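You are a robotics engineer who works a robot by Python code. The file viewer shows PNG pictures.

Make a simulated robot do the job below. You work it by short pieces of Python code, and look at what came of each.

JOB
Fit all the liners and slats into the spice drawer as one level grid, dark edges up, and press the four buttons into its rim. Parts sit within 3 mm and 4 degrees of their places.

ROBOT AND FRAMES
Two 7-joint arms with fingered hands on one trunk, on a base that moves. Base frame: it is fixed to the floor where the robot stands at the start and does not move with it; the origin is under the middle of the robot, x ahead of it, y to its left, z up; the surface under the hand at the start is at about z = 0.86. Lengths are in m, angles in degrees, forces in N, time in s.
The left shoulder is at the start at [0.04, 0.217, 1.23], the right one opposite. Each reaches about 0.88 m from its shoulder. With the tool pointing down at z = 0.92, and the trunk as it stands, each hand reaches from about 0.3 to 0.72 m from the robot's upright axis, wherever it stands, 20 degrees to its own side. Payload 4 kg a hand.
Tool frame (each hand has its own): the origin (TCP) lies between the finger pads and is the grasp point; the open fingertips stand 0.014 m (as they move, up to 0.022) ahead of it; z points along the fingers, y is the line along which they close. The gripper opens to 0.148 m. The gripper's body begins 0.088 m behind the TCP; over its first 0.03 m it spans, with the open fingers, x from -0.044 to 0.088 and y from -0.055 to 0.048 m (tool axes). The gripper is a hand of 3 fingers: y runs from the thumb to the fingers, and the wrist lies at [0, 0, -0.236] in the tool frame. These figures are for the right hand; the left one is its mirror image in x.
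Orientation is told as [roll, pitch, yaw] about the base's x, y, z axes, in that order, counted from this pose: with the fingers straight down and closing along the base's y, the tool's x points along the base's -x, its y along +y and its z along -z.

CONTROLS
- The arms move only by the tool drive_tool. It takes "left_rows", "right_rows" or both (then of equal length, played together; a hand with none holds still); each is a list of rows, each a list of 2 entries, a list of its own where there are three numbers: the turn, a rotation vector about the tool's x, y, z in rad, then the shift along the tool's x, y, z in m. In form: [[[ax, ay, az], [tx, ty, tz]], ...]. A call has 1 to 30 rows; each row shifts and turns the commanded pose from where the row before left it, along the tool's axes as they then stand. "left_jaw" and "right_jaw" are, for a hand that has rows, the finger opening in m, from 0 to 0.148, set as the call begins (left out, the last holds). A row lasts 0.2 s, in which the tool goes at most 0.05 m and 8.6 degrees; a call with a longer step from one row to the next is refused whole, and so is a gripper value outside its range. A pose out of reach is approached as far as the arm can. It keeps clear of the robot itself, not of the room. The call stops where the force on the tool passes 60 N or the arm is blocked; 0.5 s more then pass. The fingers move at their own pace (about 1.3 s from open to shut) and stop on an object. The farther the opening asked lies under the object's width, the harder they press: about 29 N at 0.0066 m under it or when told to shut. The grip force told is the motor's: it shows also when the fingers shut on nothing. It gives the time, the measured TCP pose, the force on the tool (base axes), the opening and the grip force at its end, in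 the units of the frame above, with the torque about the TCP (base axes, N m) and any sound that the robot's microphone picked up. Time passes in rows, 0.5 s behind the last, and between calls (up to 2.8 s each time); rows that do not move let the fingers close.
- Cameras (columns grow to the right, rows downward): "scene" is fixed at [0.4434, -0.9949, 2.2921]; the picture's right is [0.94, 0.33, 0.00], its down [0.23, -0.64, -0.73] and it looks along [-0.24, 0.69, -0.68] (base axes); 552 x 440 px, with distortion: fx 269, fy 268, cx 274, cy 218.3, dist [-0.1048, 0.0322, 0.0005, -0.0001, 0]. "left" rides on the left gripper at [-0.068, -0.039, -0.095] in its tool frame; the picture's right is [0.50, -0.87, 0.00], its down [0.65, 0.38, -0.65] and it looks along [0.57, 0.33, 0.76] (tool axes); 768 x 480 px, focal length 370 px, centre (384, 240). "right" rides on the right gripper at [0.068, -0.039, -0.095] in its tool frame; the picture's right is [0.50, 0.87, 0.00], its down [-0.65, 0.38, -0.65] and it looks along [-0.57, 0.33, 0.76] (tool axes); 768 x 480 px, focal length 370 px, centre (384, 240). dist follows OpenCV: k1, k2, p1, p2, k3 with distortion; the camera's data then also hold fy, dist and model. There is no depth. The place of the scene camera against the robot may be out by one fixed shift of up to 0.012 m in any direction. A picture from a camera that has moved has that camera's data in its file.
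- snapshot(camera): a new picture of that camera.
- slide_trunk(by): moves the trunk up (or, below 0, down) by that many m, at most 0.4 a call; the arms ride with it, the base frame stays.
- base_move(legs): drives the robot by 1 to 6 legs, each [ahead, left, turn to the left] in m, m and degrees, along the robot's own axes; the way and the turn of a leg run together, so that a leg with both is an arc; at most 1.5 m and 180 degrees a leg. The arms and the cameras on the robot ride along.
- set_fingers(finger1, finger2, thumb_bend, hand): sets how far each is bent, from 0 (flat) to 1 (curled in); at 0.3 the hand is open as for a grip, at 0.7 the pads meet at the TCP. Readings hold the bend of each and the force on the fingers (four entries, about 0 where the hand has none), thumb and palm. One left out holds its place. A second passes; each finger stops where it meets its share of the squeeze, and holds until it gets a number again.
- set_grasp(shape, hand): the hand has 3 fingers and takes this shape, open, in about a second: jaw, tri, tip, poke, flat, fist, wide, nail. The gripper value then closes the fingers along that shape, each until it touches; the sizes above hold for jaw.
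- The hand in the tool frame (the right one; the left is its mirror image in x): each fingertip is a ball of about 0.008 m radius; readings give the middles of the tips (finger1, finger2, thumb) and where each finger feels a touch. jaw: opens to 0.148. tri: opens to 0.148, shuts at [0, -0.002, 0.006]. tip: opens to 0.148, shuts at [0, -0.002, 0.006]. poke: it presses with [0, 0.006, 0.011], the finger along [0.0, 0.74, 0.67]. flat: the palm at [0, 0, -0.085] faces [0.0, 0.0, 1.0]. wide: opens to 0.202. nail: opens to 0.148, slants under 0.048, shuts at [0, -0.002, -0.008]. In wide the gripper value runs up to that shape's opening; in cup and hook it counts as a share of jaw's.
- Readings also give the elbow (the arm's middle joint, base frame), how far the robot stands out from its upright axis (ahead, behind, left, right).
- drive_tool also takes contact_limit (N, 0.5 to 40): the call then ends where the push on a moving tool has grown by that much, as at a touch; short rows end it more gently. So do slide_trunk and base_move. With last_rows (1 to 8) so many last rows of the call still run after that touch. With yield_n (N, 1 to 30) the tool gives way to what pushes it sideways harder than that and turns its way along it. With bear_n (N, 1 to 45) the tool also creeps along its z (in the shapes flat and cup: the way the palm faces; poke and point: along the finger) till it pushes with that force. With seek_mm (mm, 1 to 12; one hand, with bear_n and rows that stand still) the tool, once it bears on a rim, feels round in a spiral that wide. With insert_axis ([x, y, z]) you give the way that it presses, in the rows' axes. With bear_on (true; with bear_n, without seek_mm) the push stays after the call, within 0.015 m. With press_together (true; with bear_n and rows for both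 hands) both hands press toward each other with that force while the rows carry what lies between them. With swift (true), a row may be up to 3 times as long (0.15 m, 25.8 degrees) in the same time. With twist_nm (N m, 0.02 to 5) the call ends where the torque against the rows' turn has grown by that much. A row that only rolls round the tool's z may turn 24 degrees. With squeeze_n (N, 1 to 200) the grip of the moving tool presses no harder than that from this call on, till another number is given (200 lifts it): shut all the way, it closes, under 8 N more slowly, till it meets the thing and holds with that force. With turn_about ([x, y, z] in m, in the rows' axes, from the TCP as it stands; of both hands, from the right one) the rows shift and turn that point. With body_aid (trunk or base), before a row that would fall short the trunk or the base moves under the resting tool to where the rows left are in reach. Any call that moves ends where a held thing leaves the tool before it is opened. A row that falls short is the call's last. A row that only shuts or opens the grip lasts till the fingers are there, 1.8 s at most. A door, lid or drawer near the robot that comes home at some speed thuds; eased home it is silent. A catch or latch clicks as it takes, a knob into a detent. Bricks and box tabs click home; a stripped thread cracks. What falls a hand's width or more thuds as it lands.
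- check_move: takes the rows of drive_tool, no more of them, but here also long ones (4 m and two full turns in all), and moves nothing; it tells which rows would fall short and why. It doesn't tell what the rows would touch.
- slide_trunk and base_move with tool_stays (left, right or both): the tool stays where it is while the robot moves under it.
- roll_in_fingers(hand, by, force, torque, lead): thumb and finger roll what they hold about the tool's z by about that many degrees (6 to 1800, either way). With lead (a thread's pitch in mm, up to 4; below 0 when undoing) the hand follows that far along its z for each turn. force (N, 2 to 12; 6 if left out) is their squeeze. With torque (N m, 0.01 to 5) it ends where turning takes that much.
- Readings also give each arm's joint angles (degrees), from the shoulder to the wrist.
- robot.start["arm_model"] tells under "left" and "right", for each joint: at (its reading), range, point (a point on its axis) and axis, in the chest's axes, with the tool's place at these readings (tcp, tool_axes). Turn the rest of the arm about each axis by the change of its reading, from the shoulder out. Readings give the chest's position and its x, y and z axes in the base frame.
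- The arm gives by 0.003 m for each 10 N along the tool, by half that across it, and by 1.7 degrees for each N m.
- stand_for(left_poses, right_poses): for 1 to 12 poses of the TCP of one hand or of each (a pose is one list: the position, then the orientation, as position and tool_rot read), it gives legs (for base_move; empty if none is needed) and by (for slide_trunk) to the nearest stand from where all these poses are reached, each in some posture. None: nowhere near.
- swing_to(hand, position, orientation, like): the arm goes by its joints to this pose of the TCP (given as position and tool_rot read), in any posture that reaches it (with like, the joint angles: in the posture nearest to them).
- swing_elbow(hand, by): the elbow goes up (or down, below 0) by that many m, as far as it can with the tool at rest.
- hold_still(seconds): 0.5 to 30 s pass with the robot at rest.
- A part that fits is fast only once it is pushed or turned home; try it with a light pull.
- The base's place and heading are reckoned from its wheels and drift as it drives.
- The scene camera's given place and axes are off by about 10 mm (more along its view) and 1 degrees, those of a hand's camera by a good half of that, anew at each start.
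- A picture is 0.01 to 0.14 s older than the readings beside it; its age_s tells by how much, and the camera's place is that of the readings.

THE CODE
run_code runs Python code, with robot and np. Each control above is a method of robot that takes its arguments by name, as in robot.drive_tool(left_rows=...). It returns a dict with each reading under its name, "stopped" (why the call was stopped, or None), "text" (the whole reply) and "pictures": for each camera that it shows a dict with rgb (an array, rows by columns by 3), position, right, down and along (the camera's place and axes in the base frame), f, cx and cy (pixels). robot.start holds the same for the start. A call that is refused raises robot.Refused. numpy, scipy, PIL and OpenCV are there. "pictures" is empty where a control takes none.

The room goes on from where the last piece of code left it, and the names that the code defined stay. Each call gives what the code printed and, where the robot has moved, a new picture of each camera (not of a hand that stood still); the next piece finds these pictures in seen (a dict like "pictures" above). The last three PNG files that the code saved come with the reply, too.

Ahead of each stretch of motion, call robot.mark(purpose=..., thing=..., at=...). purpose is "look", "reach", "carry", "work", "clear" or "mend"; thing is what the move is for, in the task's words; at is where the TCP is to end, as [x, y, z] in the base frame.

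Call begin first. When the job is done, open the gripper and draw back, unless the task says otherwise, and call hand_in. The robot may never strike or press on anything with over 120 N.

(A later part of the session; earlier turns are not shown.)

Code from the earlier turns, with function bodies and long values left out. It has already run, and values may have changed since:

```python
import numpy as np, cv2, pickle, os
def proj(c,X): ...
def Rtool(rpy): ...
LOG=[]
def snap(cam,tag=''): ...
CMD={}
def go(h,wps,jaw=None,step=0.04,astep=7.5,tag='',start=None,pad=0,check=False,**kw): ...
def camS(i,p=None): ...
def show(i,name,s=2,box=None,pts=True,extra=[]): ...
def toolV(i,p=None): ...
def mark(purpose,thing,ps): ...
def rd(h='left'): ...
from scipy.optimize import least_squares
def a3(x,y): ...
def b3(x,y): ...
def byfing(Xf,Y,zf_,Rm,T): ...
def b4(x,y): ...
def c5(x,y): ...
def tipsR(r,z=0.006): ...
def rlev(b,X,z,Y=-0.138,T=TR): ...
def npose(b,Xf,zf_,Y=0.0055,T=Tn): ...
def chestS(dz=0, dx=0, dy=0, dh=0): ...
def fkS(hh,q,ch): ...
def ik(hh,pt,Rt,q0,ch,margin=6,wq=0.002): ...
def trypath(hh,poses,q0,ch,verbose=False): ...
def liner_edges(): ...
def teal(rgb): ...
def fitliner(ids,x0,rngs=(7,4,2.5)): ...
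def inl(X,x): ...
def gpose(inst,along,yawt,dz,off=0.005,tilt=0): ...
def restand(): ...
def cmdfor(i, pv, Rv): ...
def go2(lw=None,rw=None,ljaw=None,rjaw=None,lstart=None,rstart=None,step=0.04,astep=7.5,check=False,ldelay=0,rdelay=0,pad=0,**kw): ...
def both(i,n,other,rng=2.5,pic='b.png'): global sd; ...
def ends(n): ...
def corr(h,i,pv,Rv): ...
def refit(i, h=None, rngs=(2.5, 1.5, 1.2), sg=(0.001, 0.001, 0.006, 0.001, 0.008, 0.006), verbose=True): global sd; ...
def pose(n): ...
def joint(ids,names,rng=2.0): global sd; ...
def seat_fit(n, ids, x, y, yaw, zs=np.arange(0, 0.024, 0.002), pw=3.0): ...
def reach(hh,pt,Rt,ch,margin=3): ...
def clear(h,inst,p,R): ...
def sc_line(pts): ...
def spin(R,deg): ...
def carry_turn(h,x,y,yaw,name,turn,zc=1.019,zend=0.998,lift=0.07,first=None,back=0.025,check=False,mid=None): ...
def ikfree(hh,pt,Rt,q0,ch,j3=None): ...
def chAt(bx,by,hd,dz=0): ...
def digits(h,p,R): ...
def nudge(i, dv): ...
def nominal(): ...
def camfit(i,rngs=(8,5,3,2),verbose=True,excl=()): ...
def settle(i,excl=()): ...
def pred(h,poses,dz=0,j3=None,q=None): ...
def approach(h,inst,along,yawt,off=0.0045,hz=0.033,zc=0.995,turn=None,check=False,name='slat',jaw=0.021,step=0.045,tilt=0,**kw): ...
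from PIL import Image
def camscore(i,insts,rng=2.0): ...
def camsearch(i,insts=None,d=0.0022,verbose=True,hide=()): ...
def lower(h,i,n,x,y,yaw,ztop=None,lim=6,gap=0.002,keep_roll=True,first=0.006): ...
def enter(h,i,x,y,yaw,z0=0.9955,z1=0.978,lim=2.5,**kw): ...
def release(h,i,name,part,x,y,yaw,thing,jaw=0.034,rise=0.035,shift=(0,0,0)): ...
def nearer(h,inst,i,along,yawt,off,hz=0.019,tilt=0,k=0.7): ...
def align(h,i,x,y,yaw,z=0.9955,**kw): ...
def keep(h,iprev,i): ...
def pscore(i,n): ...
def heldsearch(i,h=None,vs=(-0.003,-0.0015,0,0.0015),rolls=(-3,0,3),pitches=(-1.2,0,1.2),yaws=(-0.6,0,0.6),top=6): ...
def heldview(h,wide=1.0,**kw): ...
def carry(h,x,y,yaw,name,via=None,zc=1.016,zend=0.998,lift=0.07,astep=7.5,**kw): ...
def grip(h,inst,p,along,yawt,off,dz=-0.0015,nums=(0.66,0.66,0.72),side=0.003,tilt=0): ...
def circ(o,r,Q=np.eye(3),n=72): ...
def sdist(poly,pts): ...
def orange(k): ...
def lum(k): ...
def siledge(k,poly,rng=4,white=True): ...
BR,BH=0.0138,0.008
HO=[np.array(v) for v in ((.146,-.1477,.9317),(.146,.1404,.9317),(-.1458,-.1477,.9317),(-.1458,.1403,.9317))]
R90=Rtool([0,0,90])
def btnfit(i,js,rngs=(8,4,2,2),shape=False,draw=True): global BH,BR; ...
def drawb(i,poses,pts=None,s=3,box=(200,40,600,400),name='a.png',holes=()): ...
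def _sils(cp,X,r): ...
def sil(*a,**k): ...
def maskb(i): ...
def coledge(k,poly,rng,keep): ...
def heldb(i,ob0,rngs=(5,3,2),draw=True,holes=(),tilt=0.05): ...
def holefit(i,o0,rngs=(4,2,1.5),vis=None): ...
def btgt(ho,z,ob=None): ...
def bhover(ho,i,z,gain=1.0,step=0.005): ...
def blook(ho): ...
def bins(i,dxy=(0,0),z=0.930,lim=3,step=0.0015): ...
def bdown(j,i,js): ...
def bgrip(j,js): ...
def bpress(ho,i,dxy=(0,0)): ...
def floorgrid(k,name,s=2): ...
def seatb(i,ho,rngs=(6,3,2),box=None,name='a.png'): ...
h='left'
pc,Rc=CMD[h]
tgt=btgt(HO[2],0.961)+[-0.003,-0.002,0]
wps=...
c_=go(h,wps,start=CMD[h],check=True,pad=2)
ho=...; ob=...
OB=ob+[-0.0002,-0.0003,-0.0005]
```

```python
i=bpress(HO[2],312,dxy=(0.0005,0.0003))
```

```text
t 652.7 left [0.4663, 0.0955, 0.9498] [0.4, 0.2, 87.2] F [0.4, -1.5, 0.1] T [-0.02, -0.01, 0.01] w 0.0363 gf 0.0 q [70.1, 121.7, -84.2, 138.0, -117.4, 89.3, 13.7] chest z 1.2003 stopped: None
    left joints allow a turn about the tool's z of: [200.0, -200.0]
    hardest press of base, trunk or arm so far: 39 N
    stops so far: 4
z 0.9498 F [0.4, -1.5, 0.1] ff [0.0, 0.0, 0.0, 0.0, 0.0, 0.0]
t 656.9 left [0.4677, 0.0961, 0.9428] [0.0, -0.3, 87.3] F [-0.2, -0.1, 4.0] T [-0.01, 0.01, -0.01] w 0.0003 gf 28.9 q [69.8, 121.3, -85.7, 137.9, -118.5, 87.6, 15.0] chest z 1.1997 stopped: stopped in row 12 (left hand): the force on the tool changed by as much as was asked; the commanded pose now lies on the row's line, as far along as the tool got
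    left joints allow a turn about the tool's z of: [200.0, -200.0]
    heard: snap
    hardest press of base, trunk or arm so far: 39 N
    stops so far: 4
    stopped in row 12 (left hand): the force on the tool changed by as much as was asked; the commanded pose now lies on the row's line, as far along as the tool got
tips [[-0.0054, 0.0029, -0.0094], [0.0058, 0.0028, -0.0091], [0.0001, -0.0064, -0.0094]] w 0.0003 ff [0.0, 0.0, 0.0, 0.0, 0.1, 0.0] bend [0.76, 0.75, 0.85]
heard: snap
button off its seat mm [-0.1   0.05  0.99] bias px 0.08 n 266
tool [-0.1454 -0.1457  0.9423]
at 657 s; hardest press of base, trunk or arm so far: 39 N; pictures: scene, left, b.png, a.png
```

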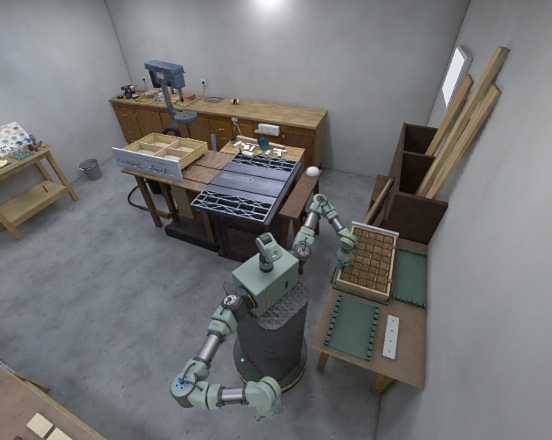

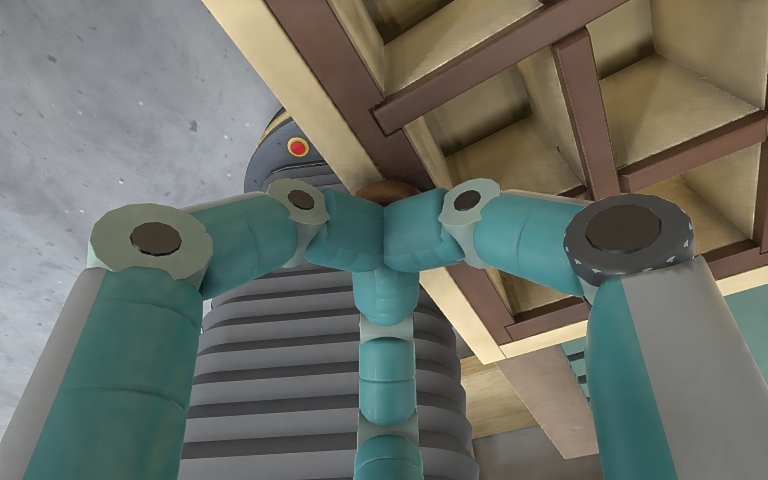

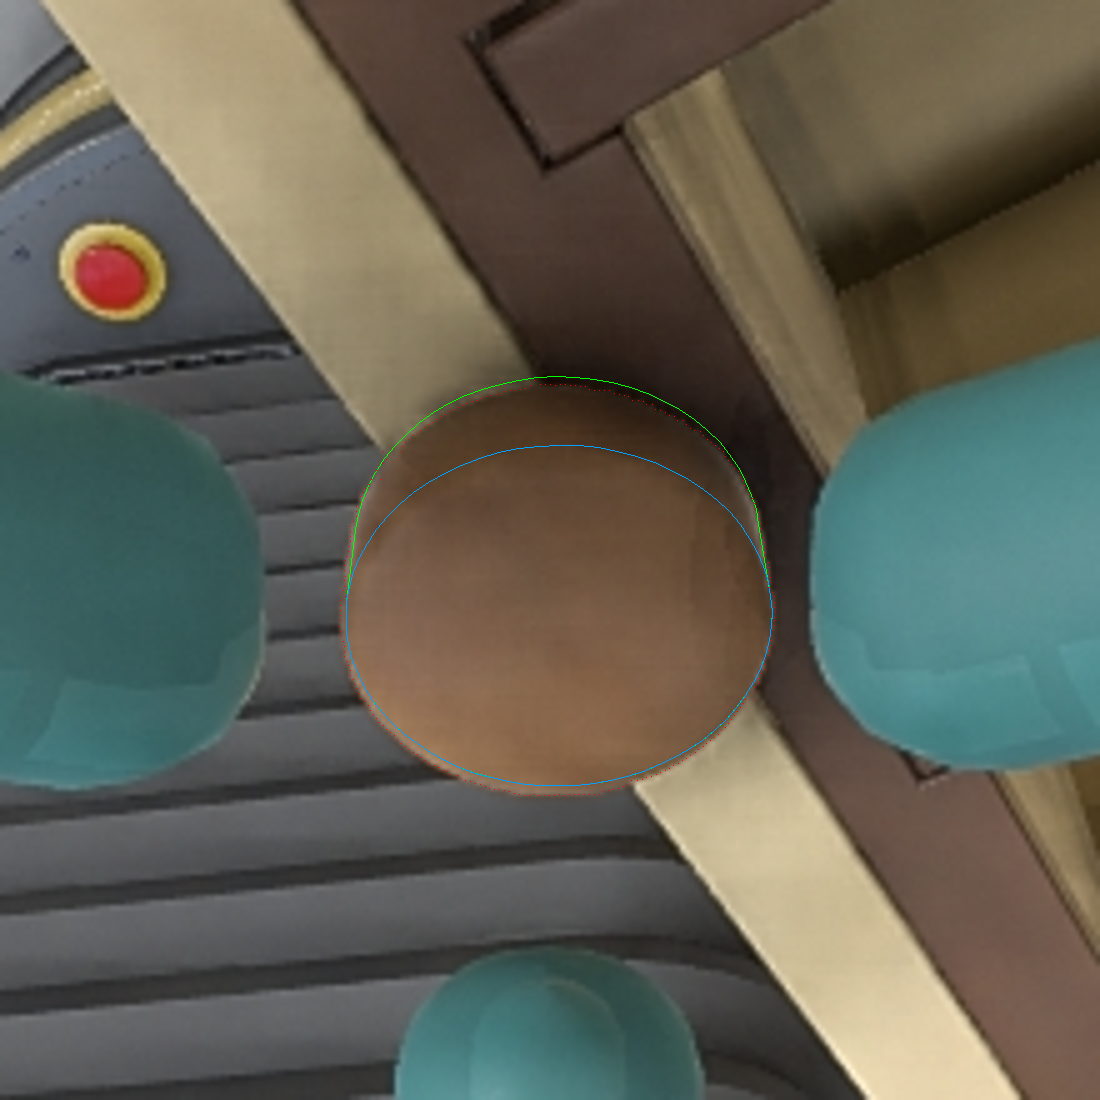

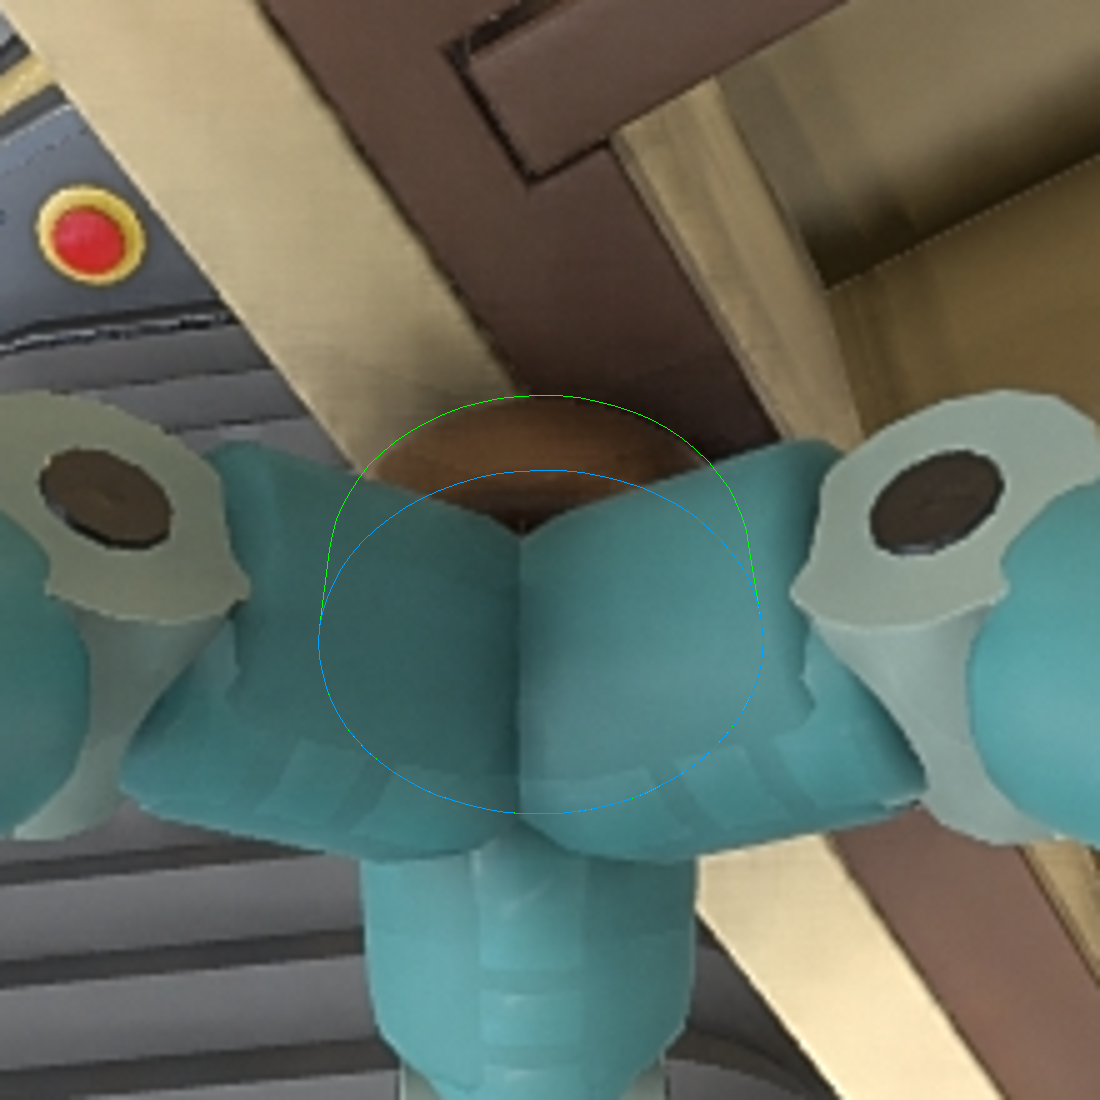

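```python
CMD[h]=toolV(i); pc,Rc=CMD[h]
end=np.array([-0.175,-0.06,1.13])
wps=[(pc+[0,0,0.025],R90,0.025),(pc+[-0.002,0.004,0.06],Rtool([0,0,97]),0.04),(end,Rtool([0,0,205]),0.04)]
c_=go(h,wps,start=CMD[h],check=True,astep=8.3)
pred(h,[(w[0],w[1]) for w in wps],0)
```

```text
16 every row is in reach
left fingertips at the last pose, as now bent (base frame): [[0.439, 0.178, 1.138], [0.448, 0.182, 1.138], [0.44, 0.188, 1.138]]
[-0.145 -0.146  0.967] [  82.1  120.6  -85.7  137.8 -121.4  103.2    7.9] 0.0 elbow [-0.376  0.01   1.224]
[-0.147 -0.142  1.002] [  99.6  120.2  -85.7  137.  -129.7  128.     1.4] 0.0 elbow [-0.374  0.01   1.176]
[-0.175 -0.06   1.13 ] [  87.4  124.6  -54.6  119.2 -144.7  163.5   63.9] 0.8 elbow [-0.408  0.007  1.226]
at 657 s; hardest press of base, trunk or arm so far: 39 N; pictures: scene
```

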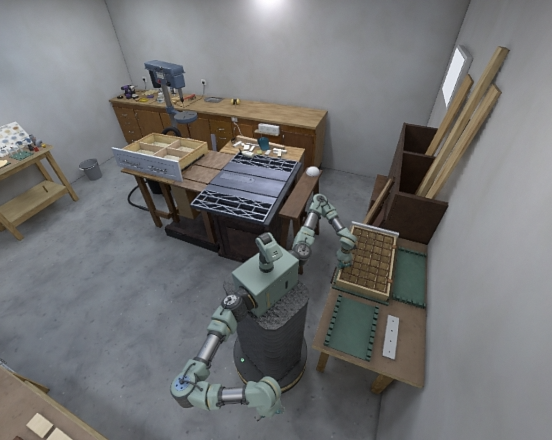

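```python
end=np.array([-0.175,-0.05,1.105])
wps=[(pc+[0,0,0.025],R90,0.025),(pc+[-0.002,0.004,0.06],Rtool([0,0,97]),0.04),(end,Rtool([0,0,205]),0.04)]
mark('clear','button',end)
r=go(h,wps,start=CMD[h],astep=8.3,jaw=0.148); rd(h)
e=snap(h); i=e['id']; p,R=camsearch(i); show(i,'b.png',2)
Image.fromarray(LOG[i]['rgb']).resize((1536,960),Image.BICUBIC).save('c.png')
for j in range(4):
    try: print(j,np.round(proj(camS(i),HO[j][None]))); seatb(i,HO[j],rngs=(3,2))
    except Exception as ex: print(j,'not seen',ex)
```

```text
t 660.7 left [0.4438, 0.1914, 1.1028] [0.1, -0.5, -158.1] F [0.5, -0.5, 0.0] T [-0.01, 0.02, 0.02] w 0.1477 gf 0.1 q [70.7, 134.1, -58.9, 119.1, -111.4, 121.6, 86.1] chest z 1.1981 stopped: None
    left joints allow a turn about the tool's z of: [260.0, -110.0]
    hardest press of base, trunk or arm so far: 39 N
    stops so far: 4
tips [[-0.0712, 0.0408, 0.0058], [0.0714, 0.0417, 0.0065], [0.0002, -0.0819, 0.006]] w 0.1477 ff [0.1, 0.0, 0.0, 0.1, 0.0, 0.1] bend [0.3, 0.3, 0.3]
scores [3185, 3184, 3184, 3184, 3184, 3184, 3183, 3183, 3183, 3183]
n 2715 median |r| 0.245 {315: (2715, 0.25)}
img 315 tool(vision) [-0.1736 -0.0503  1.1023] [ 3.0000e-02 -4.6000e-01 -1.5506e+02] minus reading [ 0.9 -0.3 -0.5] [-0.07  0.04  0.08]
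0 [[330. 349.]]
button off its seat mm [0.05 0.75 2.7 ] bias px 0.18 n 31
1 [[571. 335.]]
button off its seat mm [-0.1   0.46  2.25] bias px 0.04 n 38
2 [[252. 121.]]
button off its seat mm [0.05 0.05 0.85] bias px -0.03 n 129
3 [[672.  78.]]
button off its seat mm [0. 0. 0.] bias px 0.0 n 0
at 661 s; hardest press of base, trunk or arm so far: 39 N; pictures: scene, left, b.png, c.png, a.png
```

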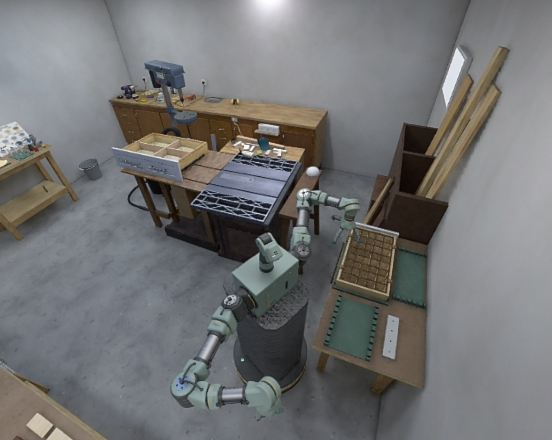

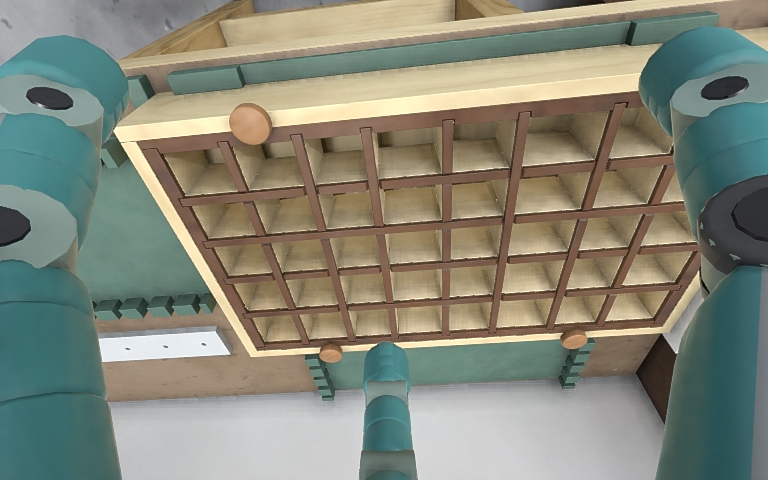

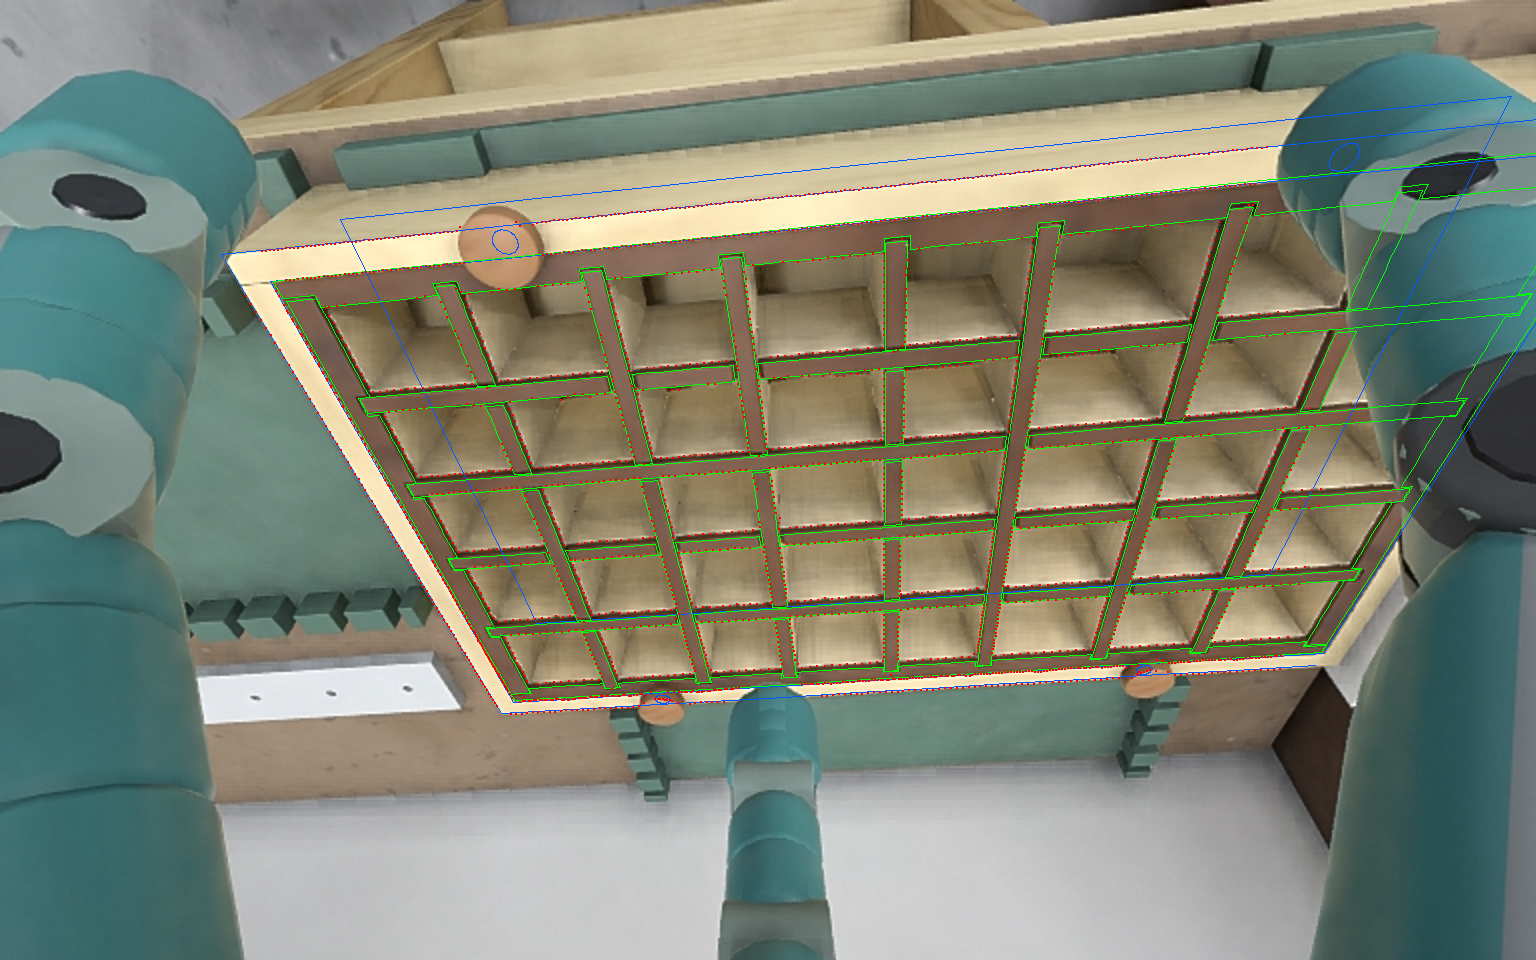

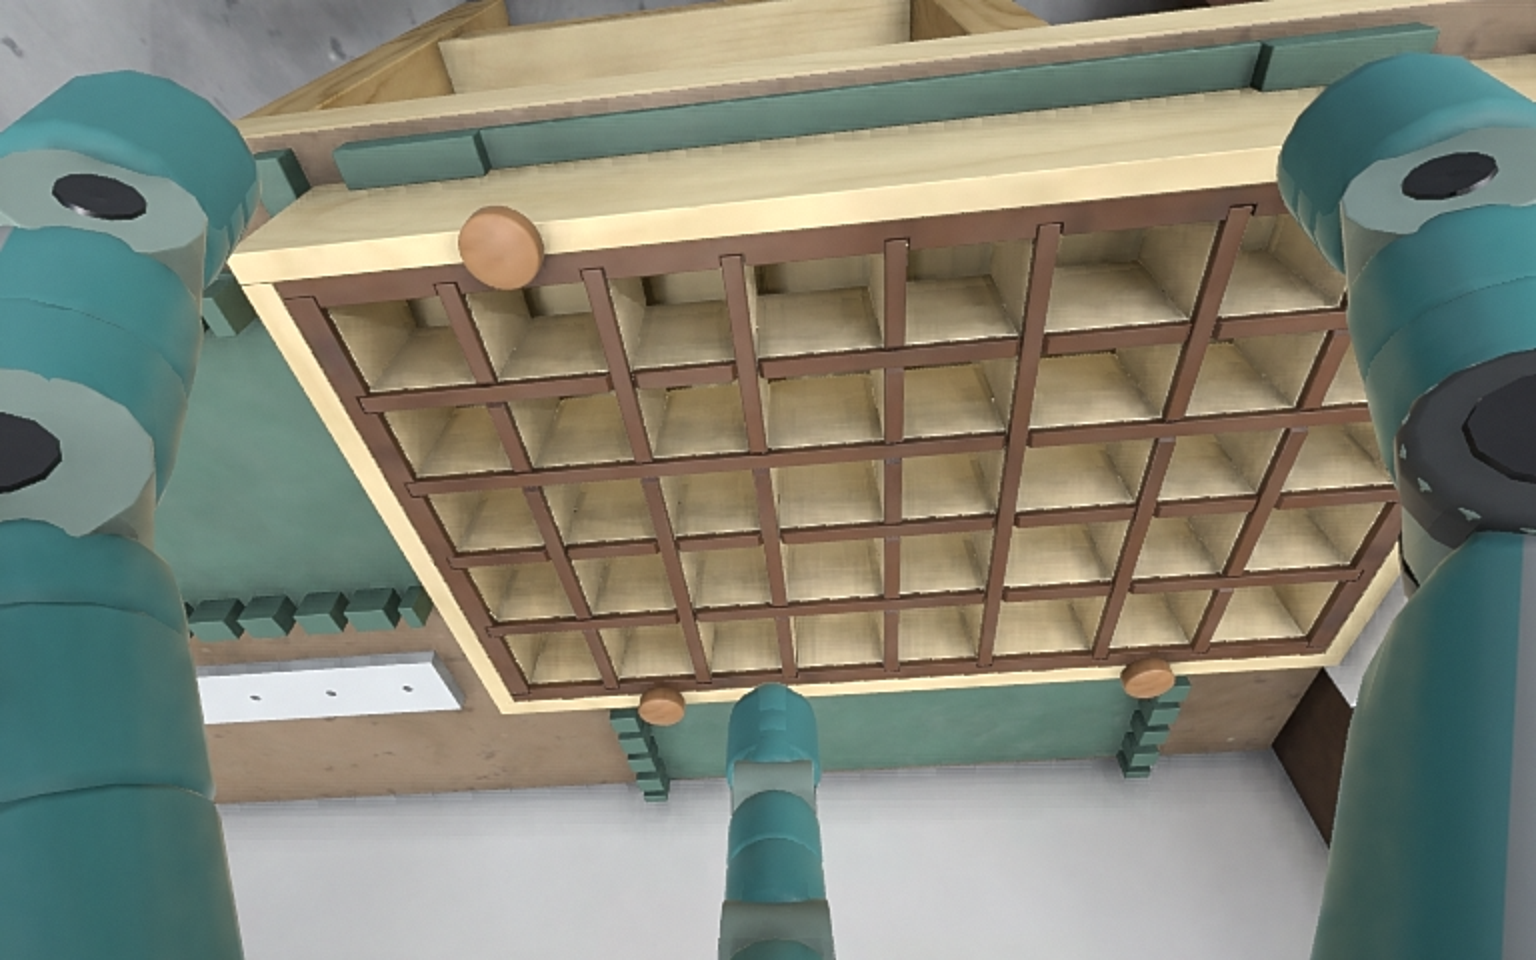

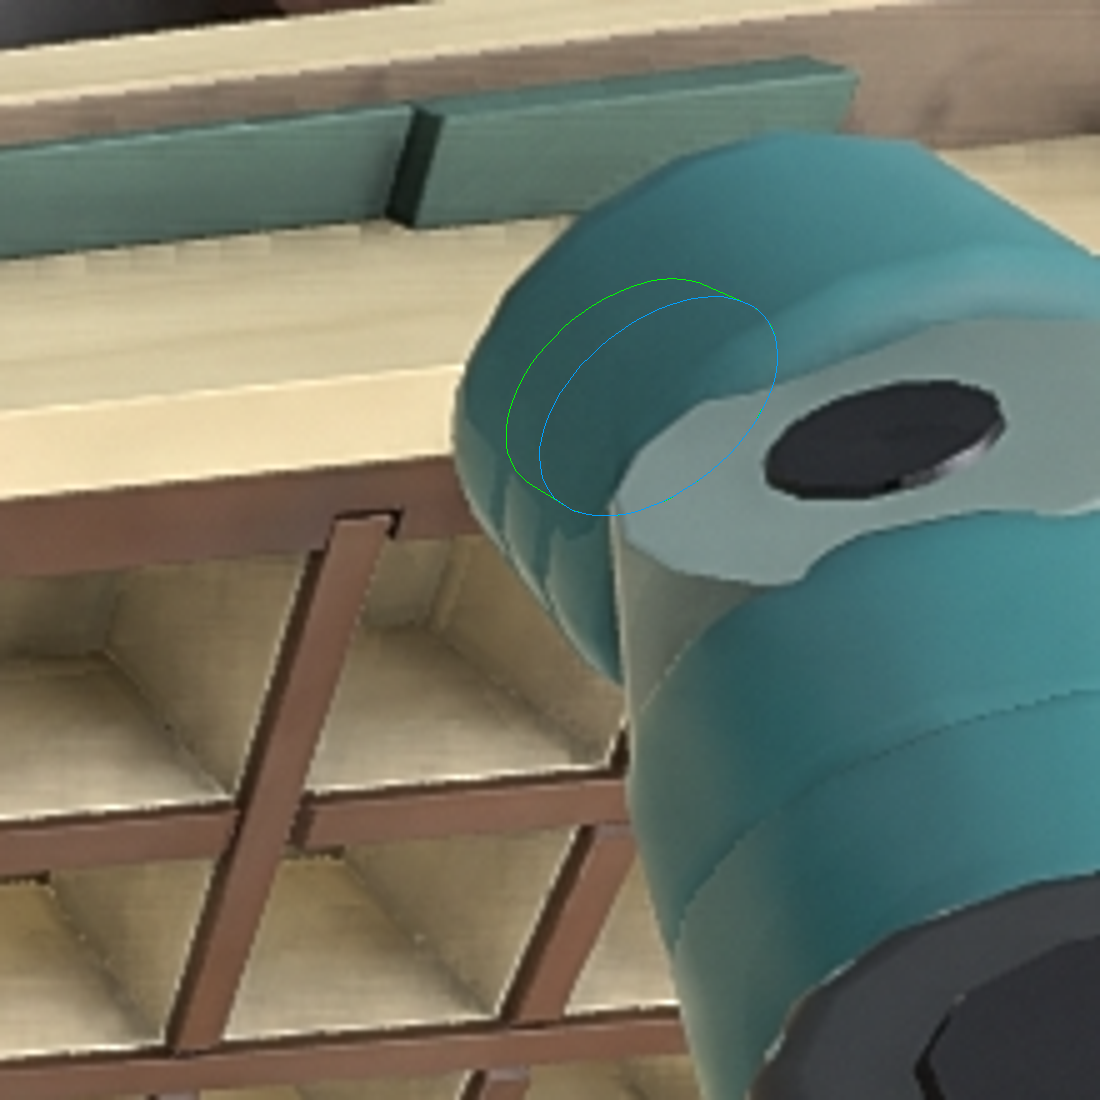

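```python
def seatb2(i,ho,rngs=(3,2,2)):
    c=camS(i); x=np.array([0.0,0,0,0]); top=lambda x:ho+[x[0],x[1],0.008+x[2]]
    for rng in rngs:
        pts=coledge(i,sil(c,top(x),BR,BH)[0],rng,lambda pt,nn:True)
        f=lambda x:np.r_[(sdist(sil(c,top(x),BR,BH)[0],pts)-x[3]*1e3)/0.4/np.sqrt(len(pts)/30),x[:2]/0.0003]
        s=least_squares(f,x,loss='soft_l1',x_scale=.001); x=s.x
    print('off seat mm',np.round(x[:3]*1e3,2),'bias px',round(x[3]*1e3,2),'n',len(pts))
    u,v=proj(c,ho[None]+[0,0,0.004])[0]; u=int(u); v=int(v)
    drawb(i,[(top(0*x),np.eye(3))],pts,s=12,box=(u-28,v-28,u+28,v+28),name='t.png'); return Image.open('t.png').copy()
ims=[seatb2(315,HO[j]) for j in range(3)]
W=Image.new('RGB',(672*3,672))
for k,m_ in enumerate(ims): W.paste(m_,(672*k,0))
W.save('a.png')
e=snap('scene'); Image.fromarray(e['rgb']).crop((310,200,450,380)).resize((980,1260),Image.BICUBIC).save('b.png')
```

```text
off seat mm [0.07 0.55 1.95] bias px -0.19 n 69
off seat mm [-0.14  0.59  2.13] bias px -0.11 n 73
off seat mm [0.05 0.06 0.85] bias px -0.04 n 129
at 661 s; hardest press of base, trunk or arm so far: 39 N; pictures: t.png, b.png
```

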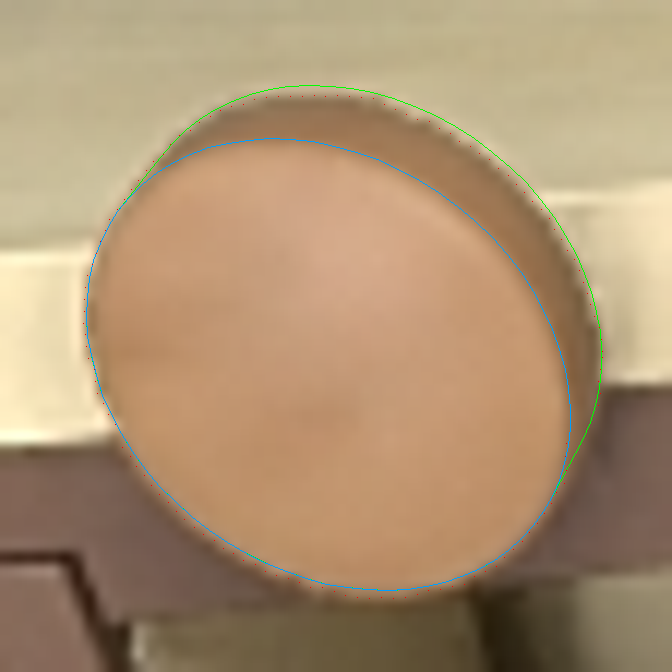

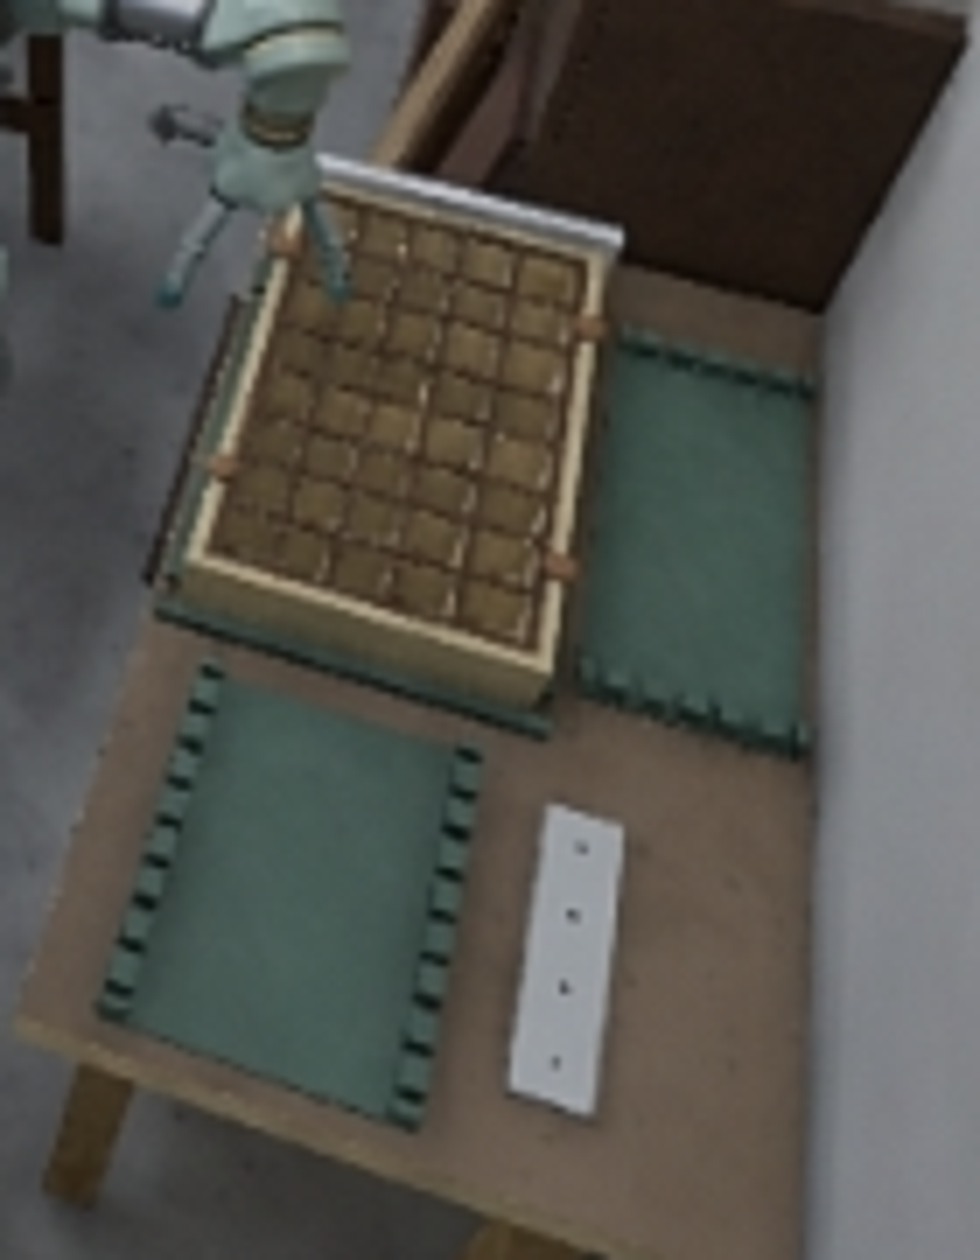

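```python
from PIL import ImageDraw
def zoomb(i,ho,s=16,w=24):
    c=camS(i); u,v=proj(c,ho[None]+[0,0,0.004])[0]; x0,y0=int(u)-w,int(v)-w
    im=Image.fromarray(LOG[i]['rgb']).crop((x0,y0,x0+2*w,y0+2*w)).resize((2*w*s,2*w*s),Image.BICUBIC); d=ImageDraw.Draw(im)
    T=lambda uv:[((a+.5-x0)*s,(b+.5-y0)*s) for a,b in uv]
    d.polygon(T(sil(c,ho+[0,0,0.008],BR,BH)[0]),outline=(0,255,0))
    for X in (0.140,0.152):
        X*=np.sign(ho[0]); d.line(T(proj(c,np.array([[X,ho[1]-0.06,0.9317],[X,ho[1]+0.06,0.9317]]))),fill=(255,0,255))
    return im
W=Image.new('RGB',(768*2,768))
for k in range(2): W.paste(zoomb(315,HO[k]),(768*k,0))
W.save('a.png')
# the far front button from close by, after its press, and the far rear one
for k,j in ((286,1),(287,1),(305,0),(306,0),(294,3),(296,3),(313,2),(314,2),(315,2)):
    c=camS(k); top=HO[j]+[0,0,0.008]
    pts=coledge(k,sil(c,top,BR,BH)[0],4,lambda pt,nn:nn[1]<-0.9)
    print(k,j,'upper arc offset px',np.round(np.median(sdist(sil(c,top,BR,BH)[0],pts)),2),'px per mm of height',np.round(np.linalg.norm(np.diff(proj(c,np.array([HO[j],HO[j]+[0,0,.001]])),axis=0)),2))
```

```text
286 1 upper arc offset px -0.43 px per mm of height 1.75
287 1 upper arc offset px 0.64 px per mm of height 1.87
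305 0 upper arc offset px -1.34 px per mm of height 1.75
306 0 upper arc offset px -1.69 px per mm of height 1.86
294 3 upper arc offset px -0.01 px per mm of height 1.73
296 3 upper arc offset px -0.23 px per mm of height 1.1
313 2 upper arc offset px -1.73 px per mm of height 1.71
314 2 upper arc offset px -0.99 px per mm of height 1.86
315 2 upper arc offset px -0.66 px per mm of height 0.68
at 661 s; hardest press of base, trunk or arm so far: 39 N; pictures: a.png
```

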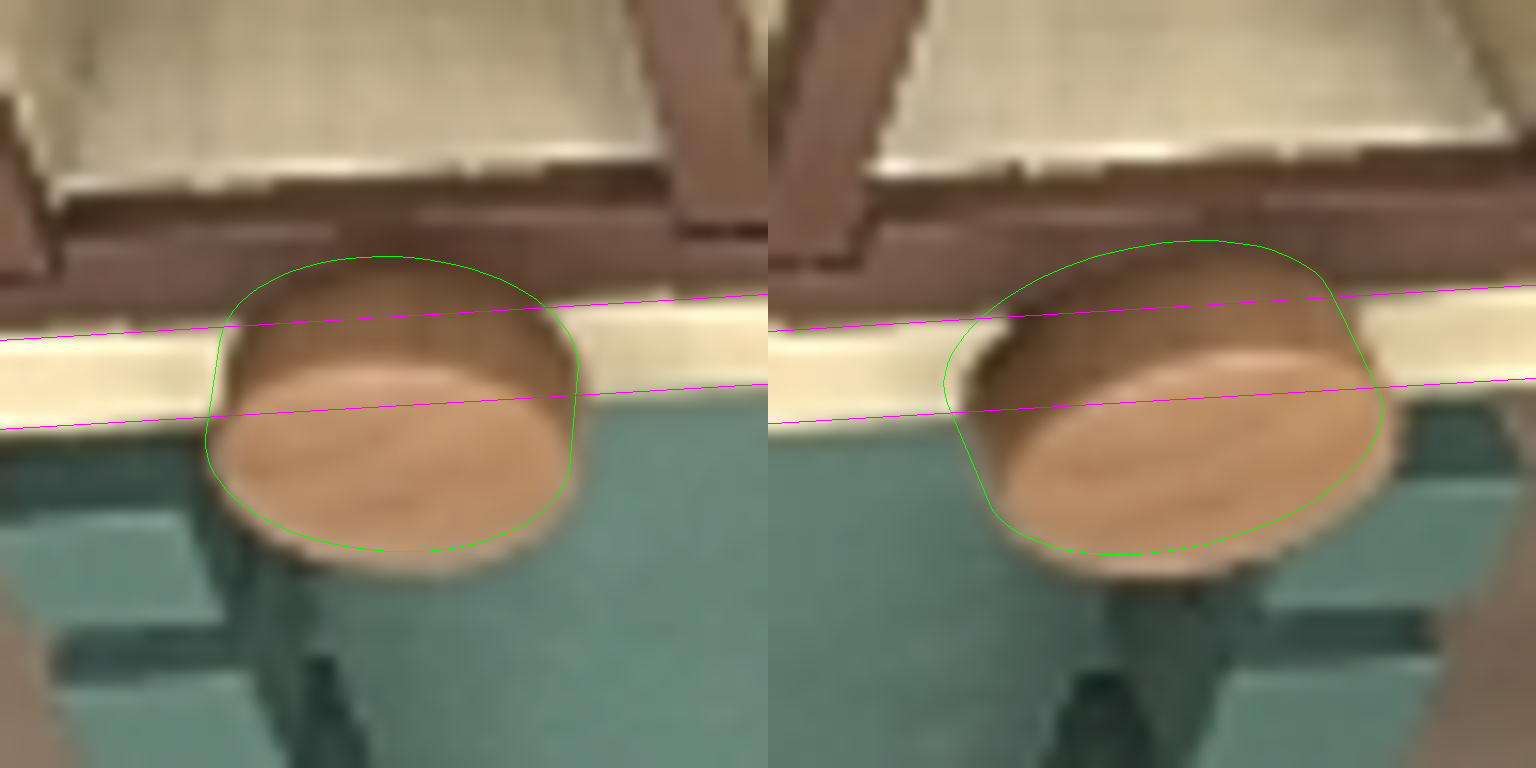

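Request:
hand_in()

```text
Handed in.
```

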